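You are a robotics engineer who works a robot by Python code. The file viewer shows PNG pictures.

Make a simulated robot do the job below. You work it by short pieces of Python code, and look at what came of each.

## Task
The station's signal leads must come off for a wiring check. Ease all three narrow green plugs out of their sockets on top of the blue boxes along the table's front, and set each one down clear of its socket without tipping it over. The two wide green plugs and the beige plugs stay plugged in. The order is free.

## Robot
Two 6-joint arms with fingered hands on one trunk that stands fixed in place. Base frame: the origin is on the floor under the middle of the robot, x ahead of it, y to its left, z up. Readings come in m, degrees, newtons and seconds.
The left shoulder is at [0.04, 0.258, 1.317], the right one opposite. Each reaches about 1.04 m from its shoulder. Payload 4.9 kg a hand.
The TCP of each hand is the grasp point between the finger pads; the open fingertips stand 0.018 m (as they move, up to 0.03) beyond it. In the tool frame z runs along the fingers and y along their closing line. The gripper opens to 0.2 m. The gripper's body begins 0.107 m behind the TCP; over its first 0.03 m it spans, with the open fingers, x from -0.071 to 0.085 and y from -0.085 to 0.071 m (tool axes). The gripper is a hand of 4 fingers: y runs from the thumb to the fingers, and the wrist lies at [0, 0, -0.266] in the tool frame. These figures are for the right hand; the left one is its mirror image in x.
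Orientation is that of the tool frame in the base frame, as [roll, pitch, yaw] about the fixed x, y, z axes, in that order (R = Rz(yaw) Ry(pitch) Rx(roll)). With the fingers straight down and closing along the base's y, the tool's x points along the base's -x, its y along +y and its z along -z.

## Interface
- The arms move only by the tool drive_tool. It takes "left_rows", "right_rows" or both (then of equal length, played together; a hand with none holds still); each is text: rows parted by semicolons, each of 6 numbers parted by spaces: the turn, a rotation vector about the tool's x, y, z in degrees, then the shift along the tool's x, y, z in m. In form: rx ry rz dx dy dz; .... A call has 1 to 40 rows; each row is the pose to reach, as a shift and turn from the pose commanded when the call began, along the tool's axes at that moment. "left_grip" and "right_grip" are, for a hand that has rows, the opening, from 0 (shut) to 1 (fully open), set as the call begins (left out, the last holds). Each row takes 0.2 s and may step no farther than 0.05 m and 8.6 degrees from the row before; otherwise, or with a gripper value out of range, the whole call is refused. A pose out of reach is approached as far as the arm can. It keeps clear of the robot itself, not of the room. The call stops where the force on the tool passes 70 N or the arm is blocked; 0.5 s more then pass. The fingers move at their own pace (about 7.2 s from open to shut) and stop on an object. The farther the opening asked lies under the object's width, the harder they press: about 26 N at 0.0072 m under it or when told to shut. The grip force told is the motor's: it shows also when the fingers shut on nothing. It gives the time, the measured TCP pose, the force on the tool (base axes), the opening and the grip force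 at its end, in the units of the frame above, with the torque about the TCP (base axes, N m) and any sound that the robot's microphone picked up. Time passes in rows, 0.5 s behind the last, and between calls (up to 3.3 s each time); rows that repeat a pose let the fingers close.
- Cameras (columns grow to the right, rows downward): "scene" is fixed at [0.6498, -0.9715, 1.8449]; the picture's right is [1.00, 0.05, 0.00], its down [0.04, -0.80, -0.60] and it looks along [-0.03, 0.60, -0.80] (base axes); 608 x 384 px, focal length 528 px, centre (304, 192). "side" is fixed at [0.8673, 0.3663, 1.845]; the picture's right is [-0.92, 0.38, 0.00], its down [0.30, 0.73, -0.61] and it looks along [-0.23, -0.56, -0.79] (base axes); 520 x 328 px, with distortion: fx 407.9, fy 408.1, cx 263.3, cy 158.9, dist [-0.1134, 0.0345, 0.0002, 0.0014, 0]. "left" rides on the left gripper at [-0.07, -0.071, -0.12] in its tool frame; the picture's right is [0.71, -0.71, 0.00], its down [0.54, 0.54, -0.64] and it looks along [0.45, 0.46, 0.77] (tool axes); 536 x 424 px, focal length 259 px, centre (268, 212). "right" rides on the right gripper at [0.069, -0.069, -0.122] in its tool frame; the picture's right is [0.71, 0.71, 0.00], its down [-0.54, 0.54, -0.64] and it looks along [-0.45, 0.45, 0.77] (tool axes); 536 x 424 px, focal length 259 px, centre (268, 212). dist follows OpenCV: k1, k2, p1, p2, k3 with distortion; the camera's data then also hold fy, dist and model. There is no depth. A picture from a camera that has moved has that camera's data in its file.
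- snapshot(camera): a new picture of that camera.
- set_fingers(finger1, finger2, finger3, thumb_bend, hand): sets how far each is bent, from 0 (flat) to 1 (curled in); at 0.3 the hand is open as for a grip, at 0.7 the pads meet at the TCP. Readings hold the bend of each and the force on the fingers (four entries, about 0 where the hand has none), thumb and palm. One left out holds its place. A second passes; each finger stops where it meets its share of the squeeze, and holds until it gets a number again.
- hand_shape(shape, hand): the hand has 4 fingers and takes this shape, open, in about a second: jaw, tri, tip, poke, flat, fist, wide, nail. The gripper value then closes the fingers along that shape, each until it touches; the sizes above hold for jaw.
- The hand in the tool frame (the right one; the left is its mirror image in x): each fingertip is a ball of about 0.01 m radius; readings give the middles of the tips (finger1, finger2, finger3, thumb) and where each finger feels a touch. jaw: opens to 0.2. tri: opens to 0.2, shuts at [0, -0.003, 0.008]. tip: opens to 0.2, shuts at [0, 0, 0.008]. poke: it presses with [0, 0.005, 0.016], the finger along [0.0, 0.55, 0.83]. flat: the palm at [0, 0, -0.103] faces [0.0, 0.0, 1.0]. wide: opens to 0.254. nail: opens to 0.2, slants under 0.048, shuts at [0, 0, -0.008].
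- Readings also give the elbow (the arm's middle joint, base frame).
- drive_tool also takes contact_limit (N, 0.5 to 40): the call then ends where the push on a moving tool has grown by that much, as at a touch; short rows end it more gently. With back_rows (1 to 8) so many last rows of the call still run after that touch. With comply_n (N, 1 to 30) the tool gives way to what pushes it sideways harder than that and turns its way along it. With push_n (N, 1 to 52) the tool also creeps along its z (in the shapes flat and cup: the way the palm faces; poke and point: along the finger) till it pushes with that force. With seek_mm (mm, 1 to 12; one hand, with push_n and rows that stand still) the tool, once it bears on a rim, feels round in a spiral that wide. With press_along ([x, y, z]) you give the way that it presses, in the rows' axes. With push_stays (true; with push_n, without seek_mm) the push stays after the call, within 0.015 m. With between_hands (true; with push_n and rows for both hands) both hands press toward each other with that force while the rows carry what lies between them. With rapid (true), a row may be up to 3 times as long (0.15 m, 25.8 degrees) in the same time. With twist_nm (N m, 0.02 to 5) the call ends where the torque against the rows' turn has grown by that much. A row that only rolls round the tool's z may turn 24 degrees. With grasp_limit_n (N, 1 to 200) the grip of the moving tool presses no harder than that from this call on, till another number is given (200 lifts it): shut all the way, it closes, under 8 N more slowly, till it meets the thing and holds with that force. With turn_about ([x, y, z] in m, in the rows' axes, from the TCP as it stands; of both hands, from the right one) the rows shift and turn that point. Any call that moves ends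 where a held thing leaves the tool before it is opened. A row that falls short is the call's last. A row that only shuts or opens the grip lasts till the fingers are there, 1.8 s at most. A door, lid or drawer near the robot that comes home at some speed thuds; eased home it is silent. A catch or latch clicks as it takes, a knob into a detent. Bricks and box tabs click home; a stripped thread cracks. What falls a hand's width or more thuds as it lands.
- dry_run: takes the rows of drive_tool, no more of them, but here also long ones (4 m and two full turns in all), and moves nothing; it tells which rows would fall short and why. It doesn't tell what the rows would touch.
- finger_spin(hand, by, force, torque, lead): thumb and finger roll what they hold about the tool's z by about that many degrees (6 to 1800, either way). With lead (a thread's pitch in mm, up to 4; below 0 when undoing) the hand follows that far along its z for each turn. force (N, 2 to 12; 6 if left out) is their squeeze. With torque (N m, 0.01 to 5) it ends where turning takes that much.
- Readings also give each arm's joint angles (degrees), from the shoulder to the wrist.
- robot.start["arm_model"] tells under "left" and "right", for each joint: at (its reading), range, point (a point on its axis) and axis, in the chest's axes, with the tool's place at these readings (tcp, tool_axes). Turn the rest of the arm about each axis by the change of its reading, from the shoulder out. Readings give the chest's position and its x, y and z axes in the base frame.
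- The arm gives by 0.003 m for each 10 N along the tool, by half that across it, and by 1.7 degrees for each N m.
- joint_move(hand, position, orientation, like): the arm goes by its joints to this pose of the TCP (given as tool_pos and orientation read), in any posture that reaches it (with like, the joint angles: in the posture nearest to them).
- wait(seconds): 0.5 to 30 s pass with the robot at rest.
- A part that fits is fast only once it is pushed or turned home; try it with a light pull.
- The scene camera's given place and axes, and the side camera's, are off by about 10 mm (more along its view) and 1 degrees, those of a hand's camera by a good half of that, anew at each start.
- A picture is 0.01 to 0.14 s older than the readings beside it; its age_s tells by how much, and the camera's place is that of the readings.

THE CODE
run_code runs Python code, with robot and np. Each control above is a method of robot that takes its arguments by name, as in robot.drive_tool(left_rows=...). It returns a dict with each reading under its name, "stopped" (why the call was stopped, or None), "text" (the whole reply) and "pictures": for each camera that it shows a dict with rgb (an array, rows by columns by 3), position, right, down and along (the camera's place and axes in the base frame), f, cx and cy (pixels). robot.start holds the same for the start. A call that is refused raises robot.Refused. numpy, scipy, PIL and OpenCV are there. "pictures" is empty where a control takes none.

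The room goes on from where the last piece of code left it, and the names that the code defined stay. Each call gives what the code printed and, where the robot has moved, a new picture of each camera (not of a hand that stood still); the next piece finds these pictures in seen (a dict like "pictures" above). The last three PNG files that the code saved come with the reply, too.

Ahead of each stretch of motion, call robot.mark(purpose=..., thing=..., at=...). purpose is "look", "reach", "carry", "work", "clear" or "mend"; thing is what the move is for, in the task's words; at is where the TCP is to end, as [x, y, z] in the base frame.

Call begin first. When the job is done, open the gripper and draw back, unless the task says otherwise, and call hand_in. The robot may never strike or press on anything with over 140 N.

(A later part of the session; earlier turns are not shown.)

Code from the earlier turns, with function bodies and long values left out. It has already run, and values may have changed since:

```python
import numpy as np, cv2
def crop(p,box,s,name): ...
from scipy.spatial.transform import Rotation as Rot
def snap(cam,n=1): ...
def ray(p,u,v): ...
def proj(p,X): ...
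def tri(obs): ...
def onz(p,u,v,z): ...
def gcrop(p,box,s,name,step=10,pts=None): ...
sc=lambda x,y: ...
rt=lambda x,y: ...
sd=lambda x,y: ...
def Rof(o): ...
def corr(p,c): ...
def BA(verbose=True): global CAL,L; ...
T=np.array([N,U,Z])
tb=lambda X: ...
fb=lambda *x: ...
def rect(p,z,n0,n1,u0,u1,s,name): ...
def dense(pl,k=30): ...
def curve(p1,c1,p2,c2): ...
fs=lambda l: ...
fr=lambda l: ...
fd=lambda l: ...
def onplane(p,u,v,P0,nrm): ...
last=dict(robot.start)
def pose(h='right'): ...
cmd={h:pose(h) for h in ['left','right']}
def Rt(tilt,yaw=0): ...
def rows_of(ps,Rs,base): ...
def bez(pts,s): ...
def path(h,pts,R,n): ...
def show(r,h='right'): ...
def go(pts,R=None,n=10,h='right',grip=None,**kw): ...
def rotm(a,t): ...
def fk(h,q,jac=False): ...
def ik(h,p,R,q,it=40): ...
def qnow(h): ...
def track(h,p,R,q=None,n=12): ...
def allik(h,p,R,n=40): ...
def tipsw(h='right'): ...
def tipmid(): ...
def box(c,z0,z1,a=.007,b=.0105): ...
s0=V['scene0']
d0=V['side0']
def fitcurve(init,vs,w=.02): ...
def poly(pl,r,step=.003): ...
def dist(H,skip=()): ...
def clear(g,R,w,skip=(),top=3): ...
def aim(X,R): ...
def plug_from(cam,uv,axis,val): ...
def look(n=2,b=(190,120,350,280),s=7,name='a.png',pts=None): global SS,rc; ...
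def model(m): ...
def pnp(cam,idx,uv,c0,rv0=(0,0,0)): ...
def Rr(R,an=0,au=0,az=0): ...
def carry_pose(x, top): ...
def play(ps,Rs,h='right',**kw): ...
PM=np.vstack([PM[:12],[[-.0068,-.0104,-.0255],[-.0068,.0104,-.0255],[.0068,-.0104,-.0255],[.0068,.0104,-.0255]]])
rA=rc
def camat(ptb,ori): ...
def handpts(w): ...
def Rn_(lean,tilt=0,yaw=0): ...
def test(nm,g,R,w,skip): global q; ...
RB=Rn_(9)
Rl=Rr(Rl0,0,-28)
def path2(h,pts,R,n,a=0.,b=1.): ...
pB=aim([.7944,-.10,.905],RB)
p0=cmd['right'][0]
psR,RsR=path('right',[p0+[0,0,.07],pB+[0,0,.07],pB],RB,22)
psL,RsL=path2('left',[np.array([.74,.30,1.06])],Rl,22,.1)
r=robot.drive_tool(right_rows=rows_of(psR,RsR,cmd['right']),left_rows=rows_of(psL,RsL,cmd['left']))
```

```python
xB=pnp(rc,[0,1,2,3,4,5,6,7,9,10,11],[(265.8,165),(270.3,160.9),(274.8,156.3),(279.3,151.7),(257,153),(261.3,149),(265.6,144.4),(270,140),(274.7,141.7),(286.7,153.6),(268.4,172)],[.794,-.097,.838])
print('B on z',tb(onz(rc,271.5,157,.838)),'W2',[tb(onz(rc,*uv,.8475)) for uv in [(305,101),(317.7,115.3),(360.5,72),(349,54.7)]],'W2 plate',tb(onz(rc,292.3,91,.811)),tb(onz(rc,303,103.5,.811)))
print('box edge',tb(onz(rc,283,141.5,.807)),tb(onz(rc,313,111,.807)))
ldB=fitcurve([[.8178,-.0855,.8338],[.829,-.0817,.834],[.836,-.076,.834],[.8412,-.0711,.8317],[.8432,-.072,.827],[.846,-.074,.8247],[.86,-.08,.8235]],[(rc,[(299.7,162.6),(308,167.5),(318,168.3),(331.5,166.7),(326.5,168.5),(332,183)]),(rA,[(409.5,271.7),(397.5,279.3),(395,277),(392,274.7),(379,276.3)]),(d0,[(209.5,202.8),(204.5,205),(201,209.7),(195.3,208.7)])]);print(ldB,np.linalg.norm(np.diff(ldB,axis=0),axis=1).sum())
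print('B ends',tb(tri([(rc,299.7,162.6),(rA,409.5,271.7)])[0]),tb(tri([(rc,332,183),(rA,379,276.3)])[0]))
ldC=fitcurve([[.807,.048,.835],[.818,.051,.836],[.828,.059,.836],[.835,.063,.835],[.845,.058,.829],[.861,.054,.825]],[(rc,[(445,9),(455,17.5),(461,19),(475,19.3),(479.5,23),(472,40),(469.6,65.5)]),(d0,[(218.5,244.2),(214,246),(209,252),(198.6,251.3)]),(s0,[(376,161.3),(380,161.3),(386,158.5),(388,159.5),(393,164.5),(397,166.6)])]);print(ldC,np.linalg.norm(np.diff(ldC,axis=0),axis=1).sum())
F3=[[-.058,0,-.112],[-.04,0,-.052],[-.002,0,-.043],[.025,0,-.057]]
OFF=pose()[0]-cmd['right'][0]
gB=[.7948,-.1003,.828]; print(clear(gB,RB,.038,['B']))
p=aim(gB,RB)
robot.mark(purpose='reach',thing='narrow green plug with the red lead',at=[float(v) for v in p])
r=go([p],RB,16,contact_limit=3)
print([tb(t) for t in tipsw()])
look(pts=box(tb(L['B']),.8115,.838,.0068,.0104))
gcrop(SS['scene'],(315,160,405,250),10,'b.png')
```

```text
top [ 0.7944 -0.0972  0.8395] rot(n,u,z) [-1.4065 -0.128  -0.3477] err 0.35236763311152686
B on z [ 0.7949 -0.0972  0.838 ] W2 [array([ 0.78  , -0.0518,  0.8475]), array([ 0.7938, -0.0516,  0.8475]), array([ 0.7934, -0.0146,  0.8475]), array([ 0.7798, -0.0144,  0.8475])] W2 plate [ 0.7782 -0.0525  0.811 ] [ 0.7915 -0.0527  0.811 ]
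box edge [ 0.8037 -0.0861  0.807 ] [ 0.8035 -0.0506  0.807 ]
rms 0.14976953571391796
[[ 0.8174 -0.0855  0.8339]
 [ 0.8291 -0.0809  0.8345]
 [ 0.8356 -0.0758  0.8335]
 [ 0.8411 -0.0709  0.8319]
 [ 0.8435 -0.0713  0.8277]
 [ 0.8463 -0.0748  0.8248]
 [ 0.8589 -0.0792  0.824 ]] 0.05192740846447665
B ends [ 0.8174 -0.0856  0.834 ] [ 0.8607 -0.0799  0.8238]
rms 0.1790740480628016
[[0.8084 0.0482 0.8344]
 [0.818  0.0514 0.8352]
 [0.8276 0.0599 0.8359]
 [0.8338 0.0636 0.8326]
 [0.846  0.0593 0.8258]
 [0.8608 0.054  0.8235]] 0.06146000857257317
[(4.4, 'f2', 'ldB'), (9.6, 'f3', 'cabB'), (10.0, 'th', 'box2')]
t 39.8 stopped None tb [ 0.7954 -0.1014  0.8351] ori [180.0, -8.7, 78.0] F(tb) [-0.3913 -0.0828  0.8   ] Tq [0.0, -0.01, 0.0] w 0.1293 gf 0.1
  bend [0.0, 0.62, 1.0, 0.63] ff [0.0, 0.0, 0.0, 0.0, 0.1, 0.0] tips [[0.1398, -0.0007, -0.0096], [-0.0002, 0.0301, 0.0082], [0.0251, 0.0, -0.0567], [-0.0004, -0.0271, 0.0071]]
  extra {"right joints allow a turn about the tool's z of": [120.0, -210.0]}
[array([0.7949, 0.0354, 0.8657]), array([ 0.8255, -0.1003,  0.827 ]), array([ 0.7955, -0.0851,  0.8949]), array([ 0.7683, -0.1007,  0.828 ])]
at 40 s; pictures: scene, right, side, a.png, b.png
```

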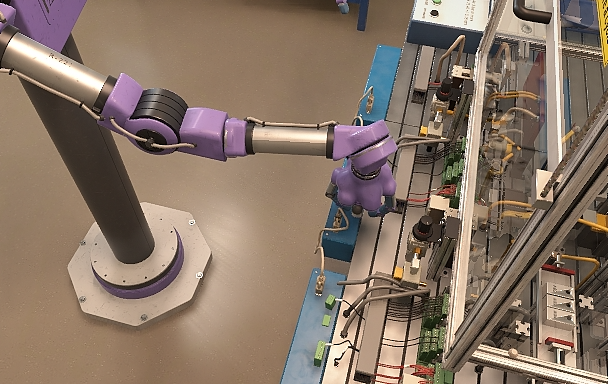

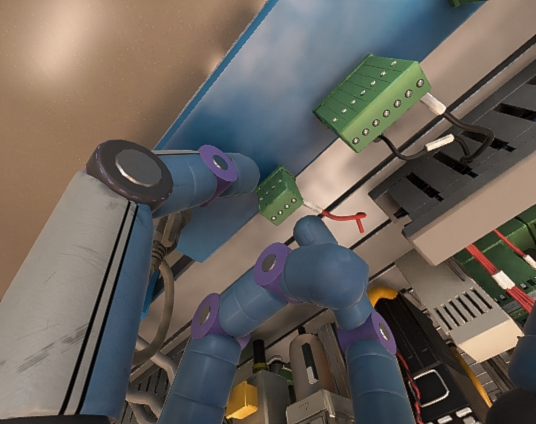

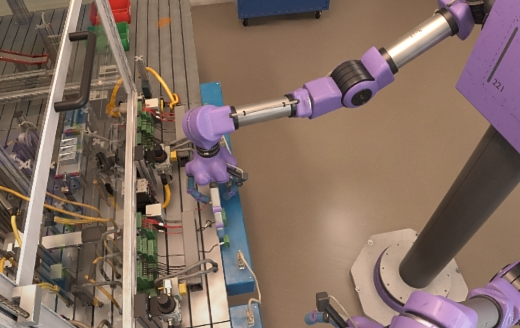

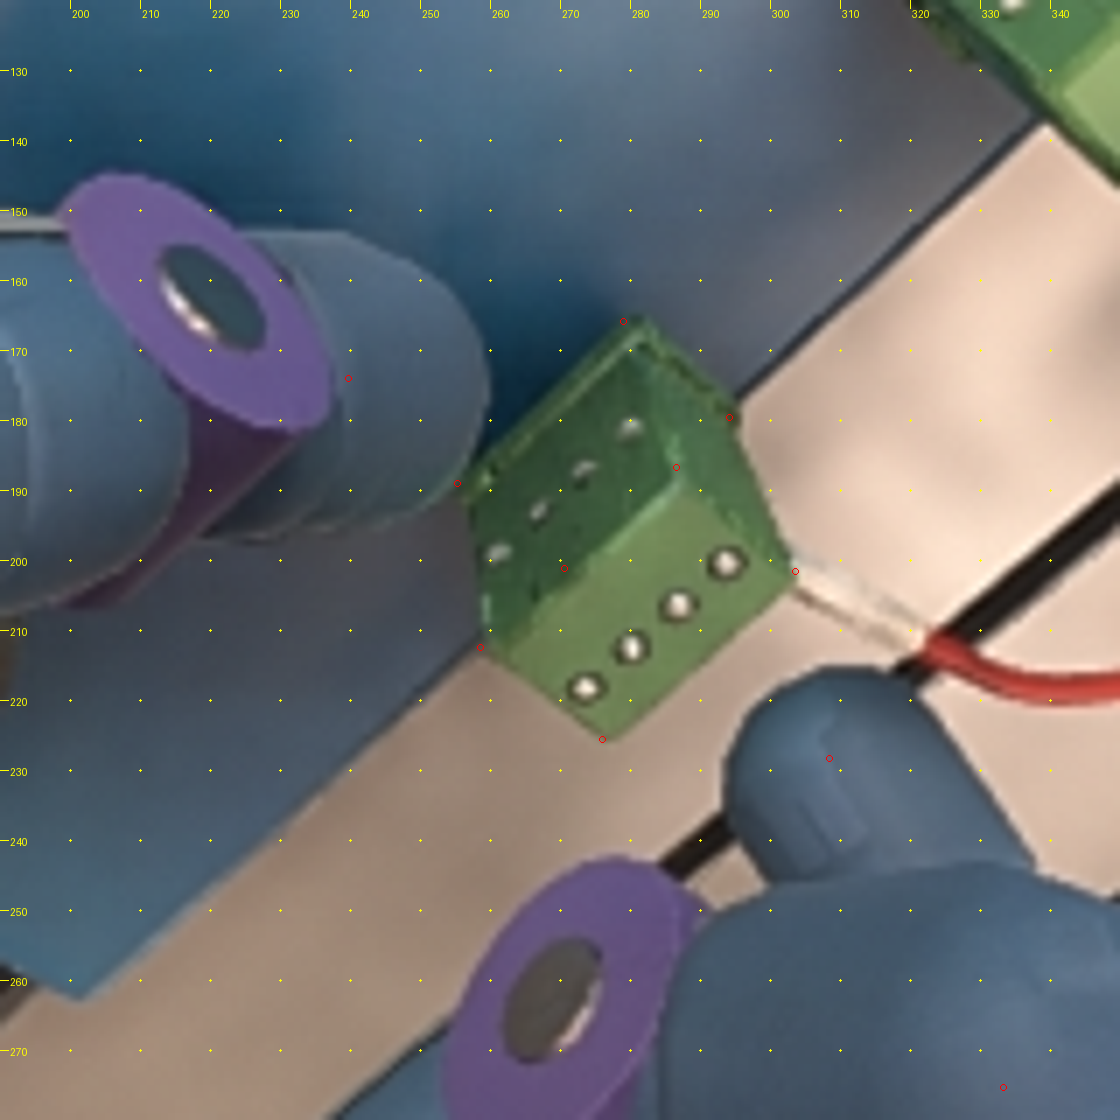

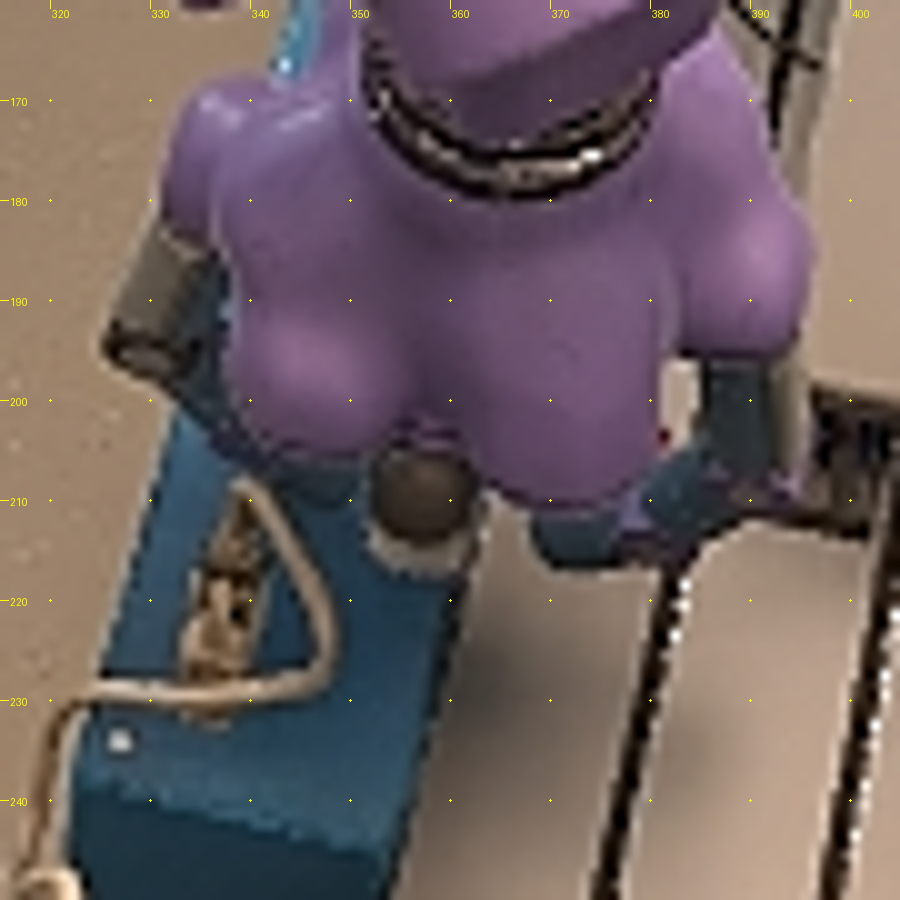

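```python
xB=pnp(rc,[0,1,2,3,4,5,6,7,8,9,10,11],[(273.7,218),(280.3,212.4),(287,206.2),(293.8,200.3),(261,199),(267,192.8),(273.4,187),(280.1,181),(258.5,212.7),(286.7,187.7),(304.3,202.3),(277,226.4)],[.794,-.097,.838])
robot.mark(purpose='reach',thing='narrow green plug with the red lead',at=[float(v) for v in cmd['right'][0]])
r=robot.set_fingers(finger2=.705,thumb_bend=.705,hand='right'); last.update(r); show(r)
print([tb(t) for t in tipsw()])
look()
```

```text
top [ 0.7946 -0.0971  0.8384] rot(n,u,z) [ 0.1155 -1.243   0.4736] err 0.6270894689264424
t 41.0 stopped None tb [ 0.7925 -0.1025  0.836 ] ori [179.8, -8.8, 78.2] F(tb) [-9.4447 -0.7729  1.2   ] Tq [0.01, 0.04, -0.03] w 0.1274 gf 10.8
  bend [0.0, 0.66, 1.0, 0.7] ff [0.0, 6.0, 0.0, 0.1, 16.1, 0.0] tips [[0.1398, -0.0007, -0.0096], [0.0003, 0.0174, 0.0109], [0.0251, 0.0, -0.0567], [0.0009, -0.0113, 0.0091]]
  extra {'left_mean force': [-0.19, -0.01, 0.13], 'right_mean force': [-3.49, 0.77, 0.44], 'right_touch': [None, [0.0002, 0.009, 0.0105], None, [0.0002, -0.0049, 0.0083]]}
[array([0.7914, 0.0342, 0.8669]), array([ 0.8099, -0.1005,  0.8253]), array([ 0.7923, -0.0864,  0.8959]), array([ 0.7812, -0.1002,  0.8271])]
at 41 s; pictures: scene, right, side, a.png
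```

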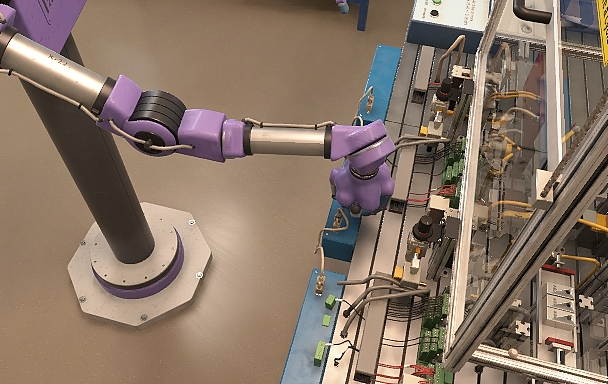

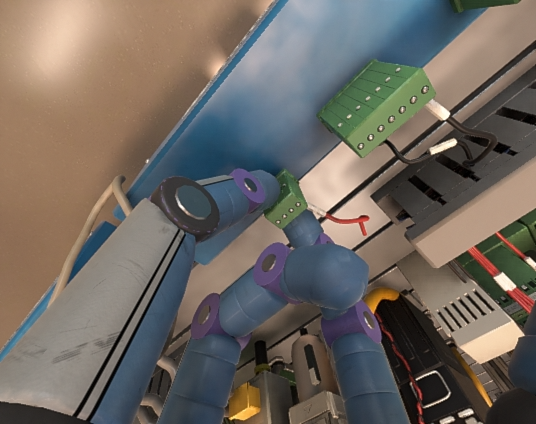

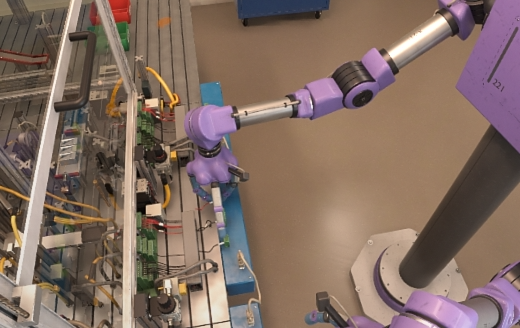

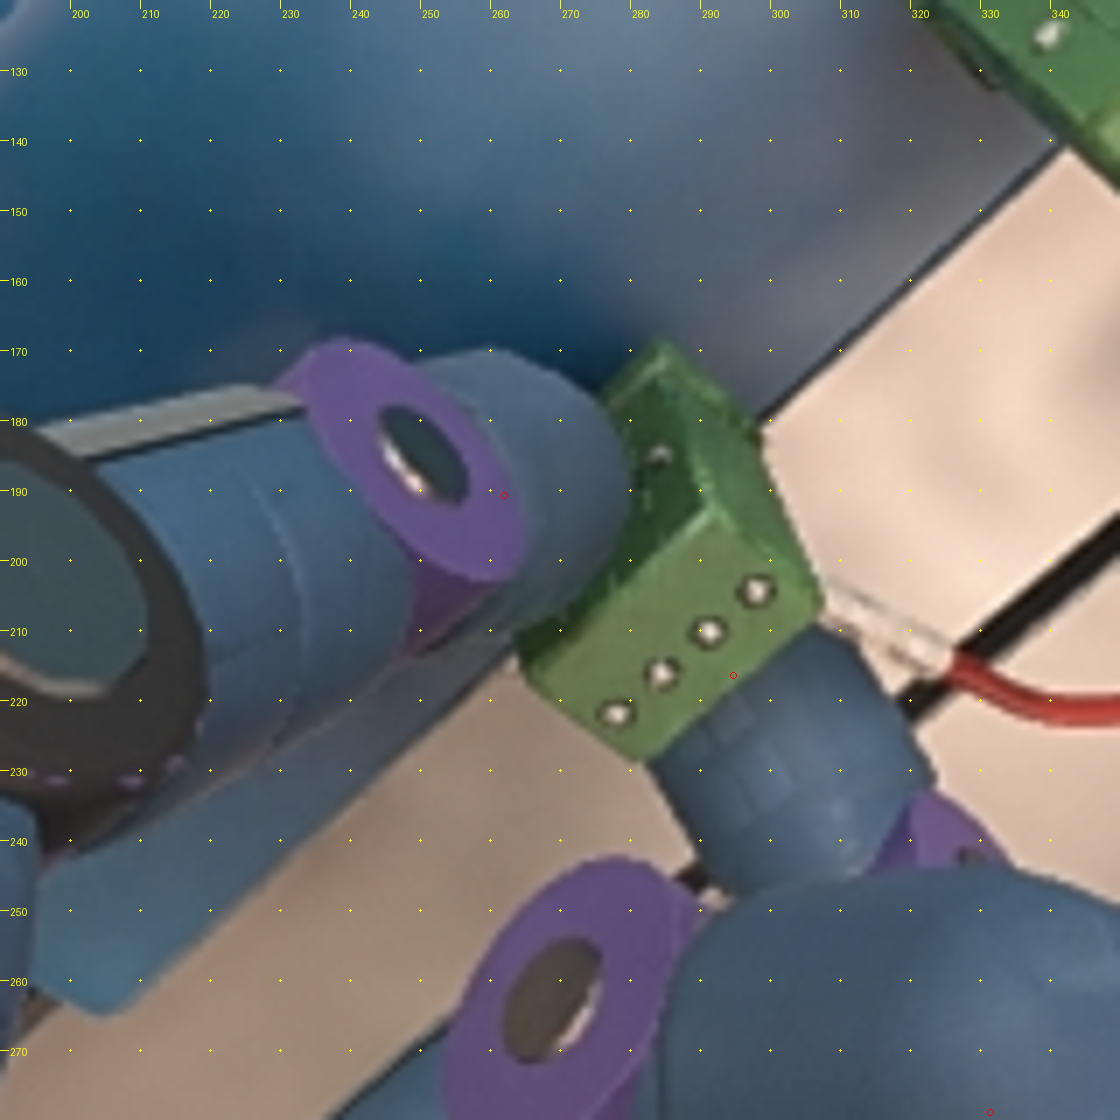

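```python
r=robot.set_fingers(finger2=.8,hand='right'); last.update(r); show(r)
print([tb(t) for t in tipsw()])
```

```text
t 41.9 stopped None tb [ 0.7925 -0.1025  0.8362] ori [179.9, -8.8, 78.2] F(tb) [-9.5483 -0.2837  1.9   ] Tq [-0.04, 0.08, -0.01] w 0.1277 gf 12.8
  bend [0.0, 0.66, 1.0, 0.71] ff [0.1, 8.1, 0.0, 0.1, 17.2, 0.0] tips [[0.1398, -0.0007, -0.0096], [-0.0002, 0.0163, 0.0124], [0.0251, 0.0, -0.0567], [-0.0006, -0.0113, 0.0096]]
  extra {'left_mean force': [-0.13, -0.21, -0.07], 'right_mean force': [-9.95, 1.14, 1.54], 'right_touch': [None, [-0.0005, 0.0094, 0.0113], None, [-0.0004, -0.0046, 0.0102]]}
[array([0.7914, 0.0342, 0.8671]), array([ 0.8088, -0.1007,  0.8239]), array([ 0.7924, -0.0864,  0.8961]), array([ 0.7812, -0.1016,  0.8266])]
at 42 s; pictures: scene, side
```

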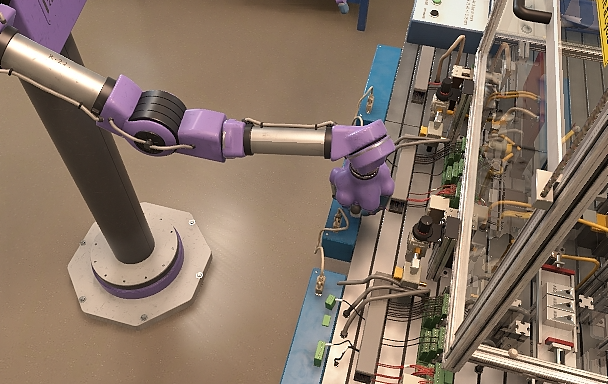

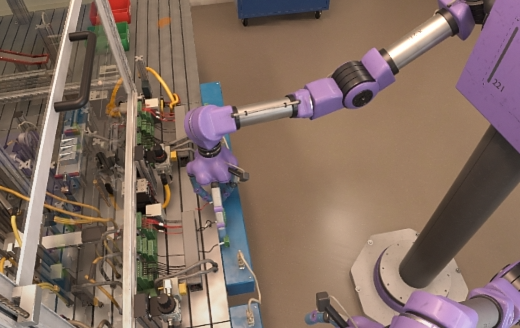

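```python
r=robot.set_fingers(finger3=.96,hand='right'); last.update(r); show(r)
print([tb(t) for t in tipsw()])
```

```text
t 43.2 stopped None tb [ 0.7948 -0.1014  0.8354] ori [179.8, -8.8, 78.2] F(tb) [-5.108  -0.9792  0.6   ] Tq [0.0, 0.02, -0.02] w 0.1278 gf 10.6
  bend [0.0, 0.67, 0.96, 0.7] ff [0.1, 7.8, 0.0, 0.1, 13.3, 0.0] tips [[0.1398, -0.0007, -0.0096], [-0.0003, 0.0152, 0.0113], [0.0252, 0.0001, -0.0476], [-0.0004, -0.0127, 0.0089]]
  extra {'left_mean force': [-0.21, 0.1, -0.1], 'right_mean force': [-4.3, 0.43, 0.43], 'right_touch': [None, [0.0002, 0.0078, 0.0111], None, [-0.0008, -0.006, 0.0097]]}
[array([0.7937, 0.0353, 0.8663]), array([ 0.8101, -0.0999,  0.8242]), array([ 0.7947, -0.0838,  0.8863]), array([ 0.7822, -0.1004,  0.8265])]
at 43 s; pictures: scene, side
```

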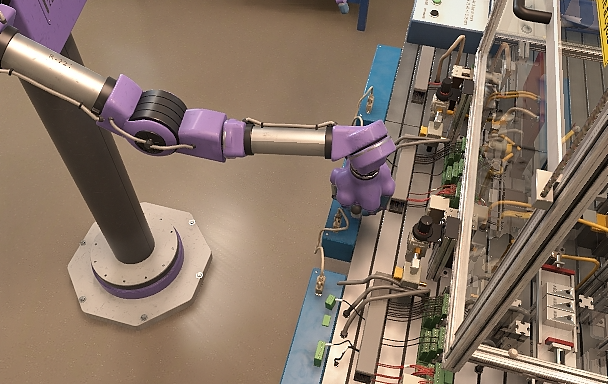

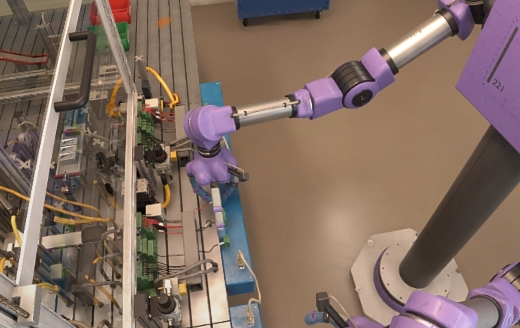

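```python
p0=cmd['right'][0].copy(); pg=p0+fb(-.002,0,0); p=pg+[0,0,.011]
robot.mark(purpose='work',thing='narrow green plug with the red lead',at=[float(v) for v in p])
r=go([pg,pg+[0,0,.005],p],None,9,contact_limit=22)
print([tb(t) for t in tipsw()])
look(b=(230,120,390,280))
```

```text
t 45.3 stopped None tb [ 0.7965 -0.1011  0.8482] ori [179.6, -8.9, 78.1] F(tb) [ 0.5663  0.2221 -0.3   ] Tq [0.0, 0.03, 0.01] w 0.1266 gf 12.1
  bend [0.0, 0.63, 0.96, 0.75] ff [0.0, 12.3, 0.0, 0.0, 12.7, 0.0] tips [[0.1398, -0.0007, -0.0096], [0.0007, 0.022, 0.0143], [0.0252, 0.0001, -0.0476], [0.0, -0.0062, 0.0054]]
  extra {'right_touch': [None, [-0.0001, 0.0159, 0.0112], None, [0.0003, 0.002, 0.0095]], "right joints allow a turn about the tool's z of": [120.0, -220.0], 'heard': 'pop'}
[array([0.7956, 0.0355, 0.8793]), array([ 0.8186, -0.0982,  0.8343]), array([ 0.7963, -0.0836,  0.8991]), array([ 0.7904, -0.1003,  0.8428])]
at 46 s; pictures: scene, right, side, a.png
```

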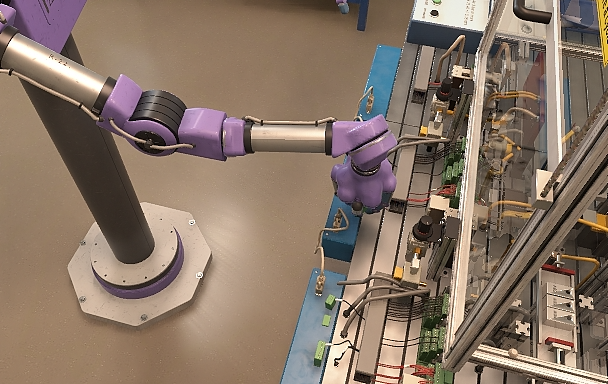

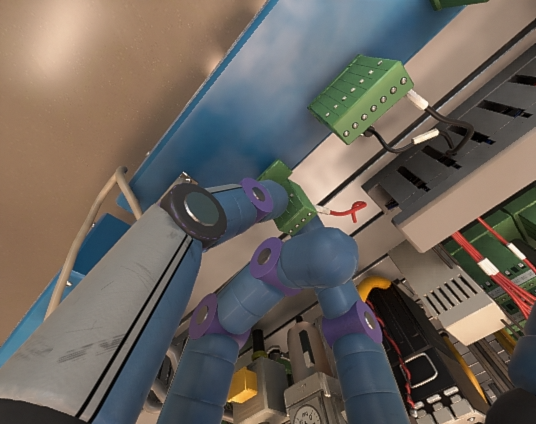

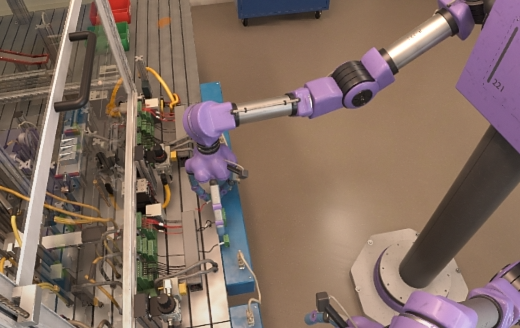

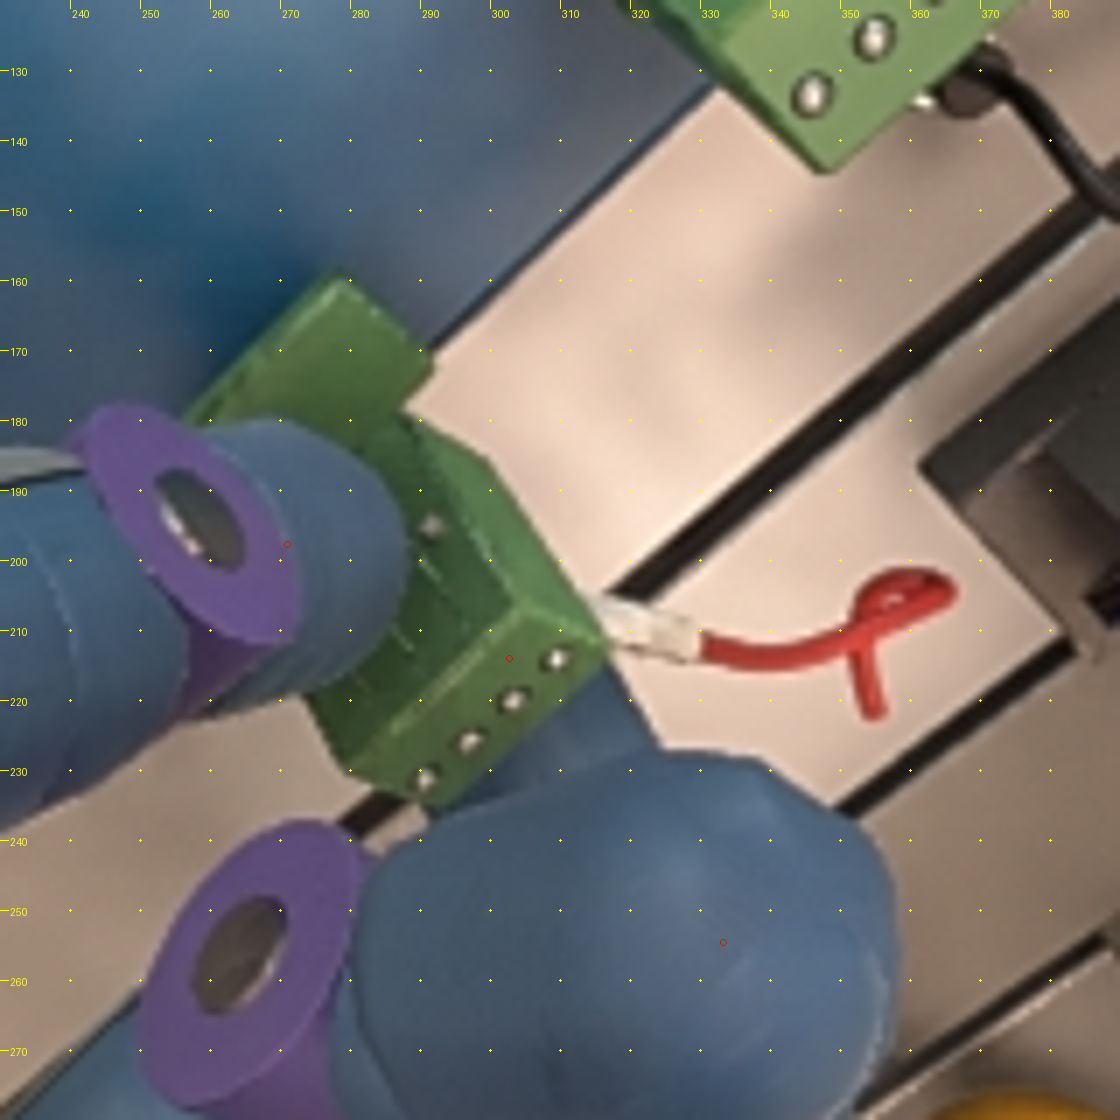

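```python
x=pnp(rc,[0,1,2,3,7,8,9,10,11,13,15],[(290.8,231),(297.1,225.7),(303.3,220),(309.6,214.1),(291.7,195),(278.5,229.7),(304.5,205),(317.7,212),(292,236),(287,178),(299.7,185)],[.81,-.097,.85],(0,.4,0))
print((Rot.from_rotvec(x[3:]).apply(PM[12:])+x[:3]))
p,R=pose()
for nm,uv in [('thumb dip',(258.5,194)),('thumb pip',(202,209.5))]:
    print(nm,R.T@(onplane(rc,*uv,p+R@[.012,0,0],R[:,0])-p))
_hp=handpts
def handpts(w):
    o=_hp(w)
    if w==0:
        o['th']=poly([[0,-.0062,.0054],[0,-.023,-.019],[0,-.042,-.05],[0,-.058,-.112]],[.0105,.012,.013,.013]);o['f2']=poly([[0,.022,.0143],[0,.038,-.010],[0,.056,-.047],[0,.058,-.112]],[.0105,.012,.013,.013])
    return o
def carry_pose(x,top,yaw=0,k=1.):
    dR=Rr(np.eye(3),0,0,yaw)@T.T@Rot.from_rotvec(x[3:]*k).as_matrix().T@T; p,R=pose(); off=p-cmd['right'][0]
    return fb(top)+dR@(p-fb(x[:3]))-off, dR@cmd['right'][1], off
for yaw in (0,-5,-10):
    p,Rn,off=carry_pose(x,[.794,-.066,.8335],yaw)
    print(yaw,tb(p),track('right',p,Rn)[1:],clear(tb(p+off+Rn@[0,0,.008]),Rn,0,['B','ldB'],5),[tb(p+off+Rn@np.array(t)) for t in last['right_fingertips']])
```

```text
top [ 0.8102 -0.099   0.8491] rot(n,u,z) [-0.2539 18.0695  2.9818] err 1.1733812829332635
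[[ 0.7964 -0.11    0.8269]
 [ 0.7953 -0.0892  0.827 ]
 [ 0.8093 -0.1093  0.8227]
 [ 0.8082 -0.0886  0.8228]]
thumb dip [ 0.012  -0.0264 -0.0225]
thumb pip [ 0.012  -0.0484 -0.0518]
0 [ 0.7799 -0.0661  0.829 ] (np.float64(1.293513344224767e-06), np.float64(21.938752285493738)) [(3.9, 'th', 'box2'), (4.7, 'f2', 'box2'), (6.1, 'f3', 'be2at'), (6.8, 'th', 'W2'), (12.2, 'f2', 'W2')] [array([0.7777, 0.0691, 0.8596]), array([ 0.8065, -0.0657,  0.8219]), array([ 0.7663, -0.0498,  0.877 ]), array([ 0.777 , -0.0663,  0.8214])]
-5 [ 0.7799 -0.0649  0.829 ] (np.float64(1.5107716106962924e-06), np.float64(20.950923900747455)) [(3.9, 'th', 'box2'), (4.7, 'f2', 'box2'), (5.3, 'th', 'W2'), (8.3, 'f3', 'be2at'), (13.0, 'f2', 'W2')] [array([0.7895, 0.07  , 0.8596]), array([ 0.8065, -0.0668,  0.8219]), array([ 0.7678, -0.0475,  0.877 ]), array([ 0.777 , -0.0648,  0.8214])]
-10 [ 0.7799 -0.0638  0.829 ] (np.float64(1.7638659405181166e-06), np.float64(19.95374996116917)) [(3.7, 'th', 'W2'), (3.9, 'th', 'box2'), (4.6, 'f2', 'box2'), (11.2, 'f3', 'be2at'), (13.7, 'f2', 'W2')] [array([0.8014, 0.0699, 0.8596]), array([ 0.8064, -0.0679,  0.8219]), array([ 0.7696, -0.0453,  0.877 ]), array([ 0.7772, -0.0633,  0.8214])]
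at 46 s; pictures: none, as the robot has not moved
```

```python
p,Rn,off=carry_pose(x,[.7935,-.0668,.8395],-6)
p0=cmd['right'][0]; pts=[p+[0,0,.012],p]
ps,Rs=path('right',pts,Rn,12)
for a,b in list(zip(ps,Rs))[1::2]: print(clear(tb(a+off+b@[0,0,.008]),b,0,['B','ldB'],2))
robot.mark(purpose='carry',thing='narrow green plug with the red lead',at=[float(v) for v in p-[0,0,.006]])
r=go(pts,Rn,12,contact_limit=4)
print([tb(t) for t in tipsw()])
look(b=(230,120,390,280))
gcrop(SS['side'],(180,170,270,260),11,'b.png')
```

```text
[(14.7, 'f3', 'cabB'), (20.0, 'f2', 'box2')]
[(14.5, 'f3', 'cabB'), (18.4, 'f2', 'box2')]
[(14.7, 'th', 'W2'), (16.4, 'f2', 'box2')]
[(8.3, 'th', 'W2'), (13.8, 'f3', 'be2at')]
[(6.1, 'th', 'W2'), (11.6, 'f2', 'box2')]
[(5.8, 'th', 'W2'), (9.9, 'th', 'box2')]
t 48.5 stopped None tb [ 0.7787 -0.067   0.8346] ori [161.3, -9.0, 72.1] F(tb) [ 0.8448 -0.1278 -0.5   ] Tq [-0.05, 0.02, -0.02] w 0.1265 gf 12.5
  bend [0.0, 0.63, 0.96, 0.75] ff [0.1, 12.5, 0.1, 0.0, 12.4, 0.0] tips [[0.1398, -0.0007, -0.0096], [-0.0008, 0.0225, 0.0145], [0.0252, 0.0001, -0.0476], [-0.0001, -0.0041, 0.0054]]
  extra {'right_touch': [None, [-0.0014, 0.0176, 0.0112], None, [0.0006, 0.0018, 0.008]], "right joints allow a turn about the tool's z of": [120.0, -220.0]}
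[array([0.7891, 0.0694, 0.8652]), array([ 0.8045, -0.0694,  0.828 ]), array([ 0.7654, -0.0477,  0.8831]), array([ 0.7766, -0.0659,  0.8282])]
at 49 s; pictures: scene, right, side, a.png, b.png
```

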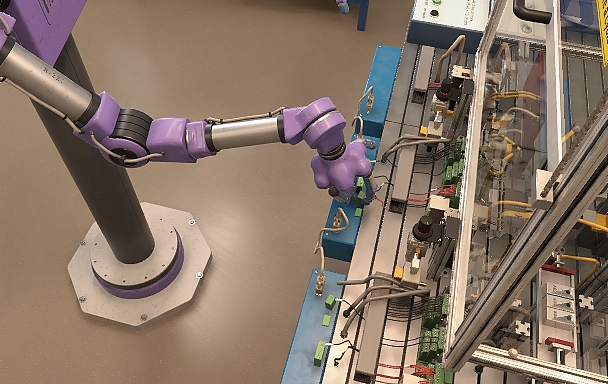

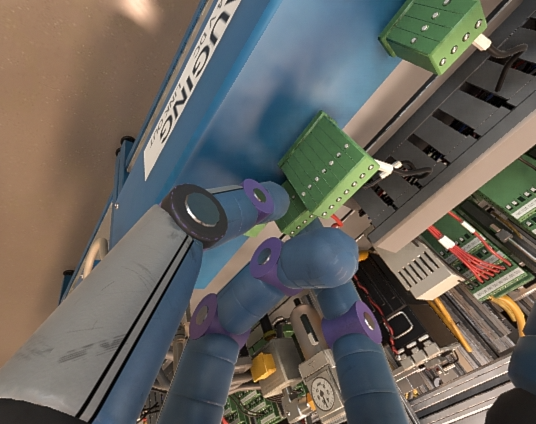

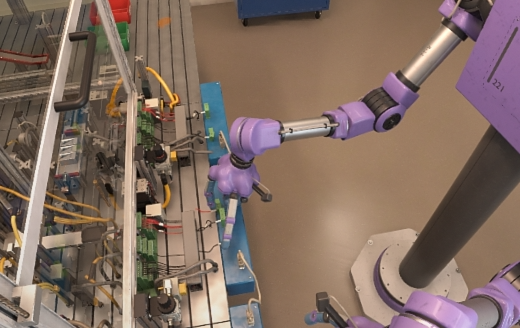

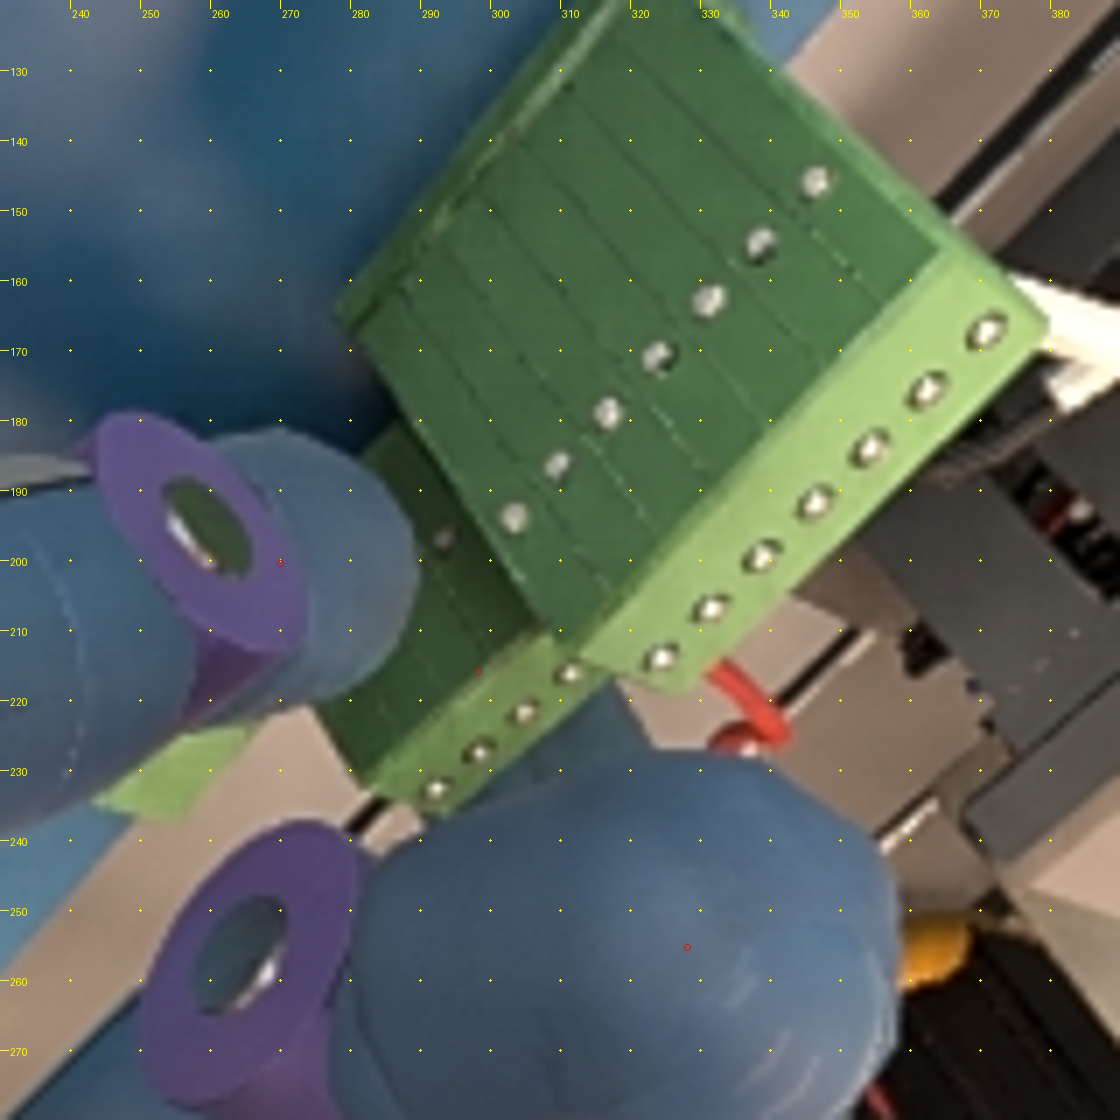

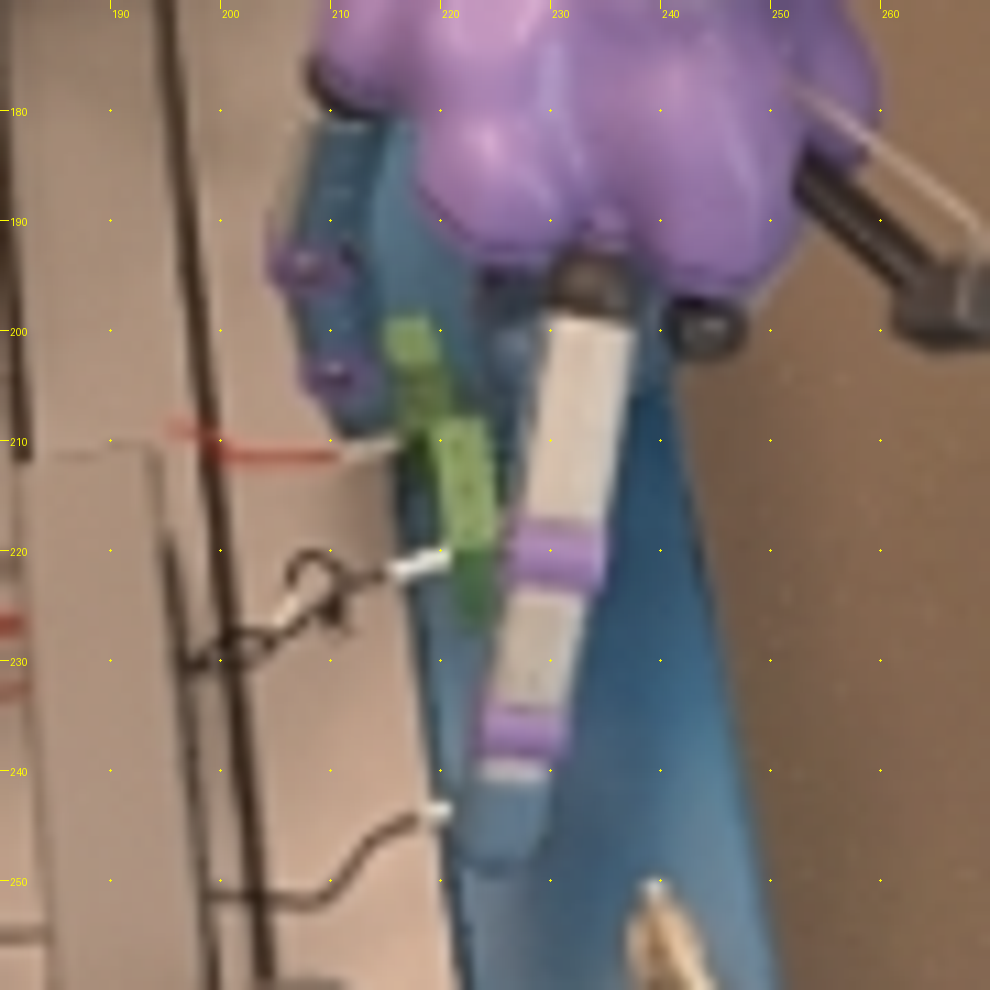

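```python
x=pnp(rc,[0,1,2,3,7,8,11,13],[(292.3,232.6),(298.5,227.3),(305,221.7),(311.5,216),(293.3,196.9),(280.3,231.8),(293,237.3),(287.7,179.8)],[.794,-.067,.84],(0,0,-.1))
print((Rot.from_rotvec(x[3:]).apply(PM[12:])+x[:3]))
print('W2 plate corner',tb(onz(rc,276.7,163.5,.807)),'W2 top',tb(onz(rc,312.5,213.3,.8475)),tb(onz(rc,326.5,219.3,.8475)),'B plate',tb(onz(rc,242.5,234.7,.8115)),tb(onz(rc,255.5,237,.8115)))
SS['scene']=snap('scene',8);scc=corr(SS['scene'],CAL['scene'])
gcrop(SS['scene'],(335,165,400,225),16,'b.png',pts=proj(scc,(Rot.from_rotvec(x[3:]).apply(PM[8:])+x[:3])@T))
```

```text
top [ 0.7953 -0.0664  0.8403] rot(n,u,z) [-1.1122  2.4638 -8.9672] err 0.7410463866096961
[[ 0.7858 -0.076   0.8153]
 [ 0.789  -0.0555  0.8148]
 [ 0.7992 -0.0781  0.8148]
 [ 0.8025 -0.0576  0.8143]]
W2 plate corner [ 0.781  -0.0523  0.807 ] W2 top [ 0.7876 -0.0532  0.8475] [ 0.8004 -0.0536  0.8475] B plate [ 0.7933 -0.1098  0.8115] [ 0.805  -0.1091  0.8115]
at 49 s; pictures: b.png
```

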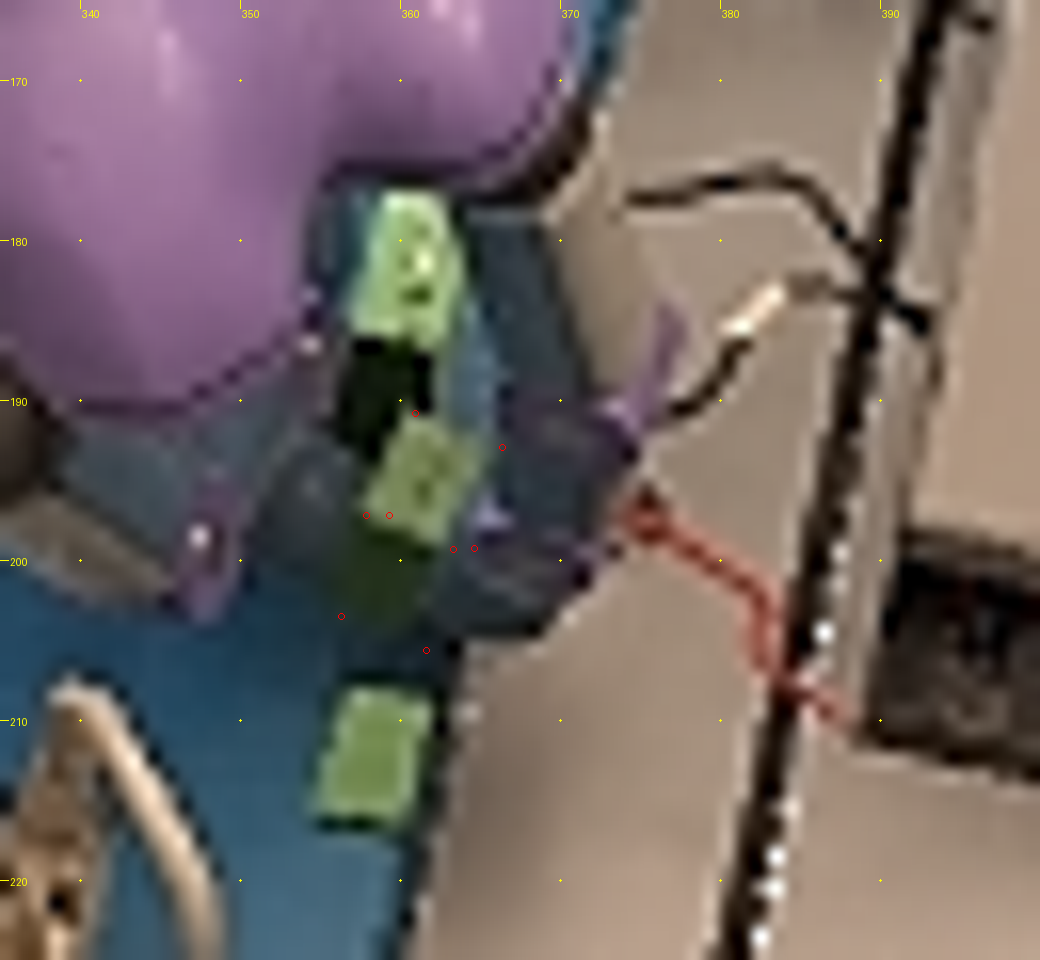

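```python
p=cmd['right'][0]+fb(0,0,-.011)
robot.mark(purpose='carry',thing='narrow green plug with the red lead',at=[float(v) for v in p+[0,0,.003]])
r=go([p+[0,0,.006],p+[0,0,.003],p],None,10,contact_limit=2,grasp_limit_n=6)
print([tb(t) for t in tipsw()])
look(4,b=(240,160,350,260),s=10)
scc=corr(SS['scene'],CAL['scene'])
gcrop(SS['scene'],(335,165,400,225),16,'b.png')
```

```text
t 50.0 stopped stopped in row 4 (right hand): the force on the tool changed by as much as was asked; the commanded pose now lies on the row's line, as far along as the tool got tb [ 0.7796 -0.0677  0.8308] ori [161.4, -9.0, 72.1] F(tb) [ 1.3811 -0.7298  1.    ] Tq [-0.01, 0.02, -0.01] w 0.1271 gf 5.7
  bend [0.0, 0.65, 0.96, 0.7] ff [0.0, 6.1, 0.1, 0.1, 5.6, 0.1] tips [[0.1398, -0.0007, -0.0096], [-0.0029, 0.0183, 0.0118], [0.0252, 0.0001, -0.0476], [-0.0002, -0.0107, 0.008]]
  extra {'right_touch': [None, [-0.0012, 0.01, 0.011], None, [-0.0015, -0.005, 0.01]], "right joints allow a turn about the tool's z of": [120.0, -220.0], 'stopped in row 4 (right hand)': "the force on the tool changed by as much as was asked; the commanded pose now lies on the row's line, as far along as the tool got"}
[array([0.7901, 0.0686, 0.8614]), array([ 0.8004, -0.0719,  0.8251]), array([ 0.7665, -0.0484,  0.8793]), array([ 0.7722, -0.0654,  0.8199])]
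at 50 s; pictures: scene, side, a.png, b.png
```

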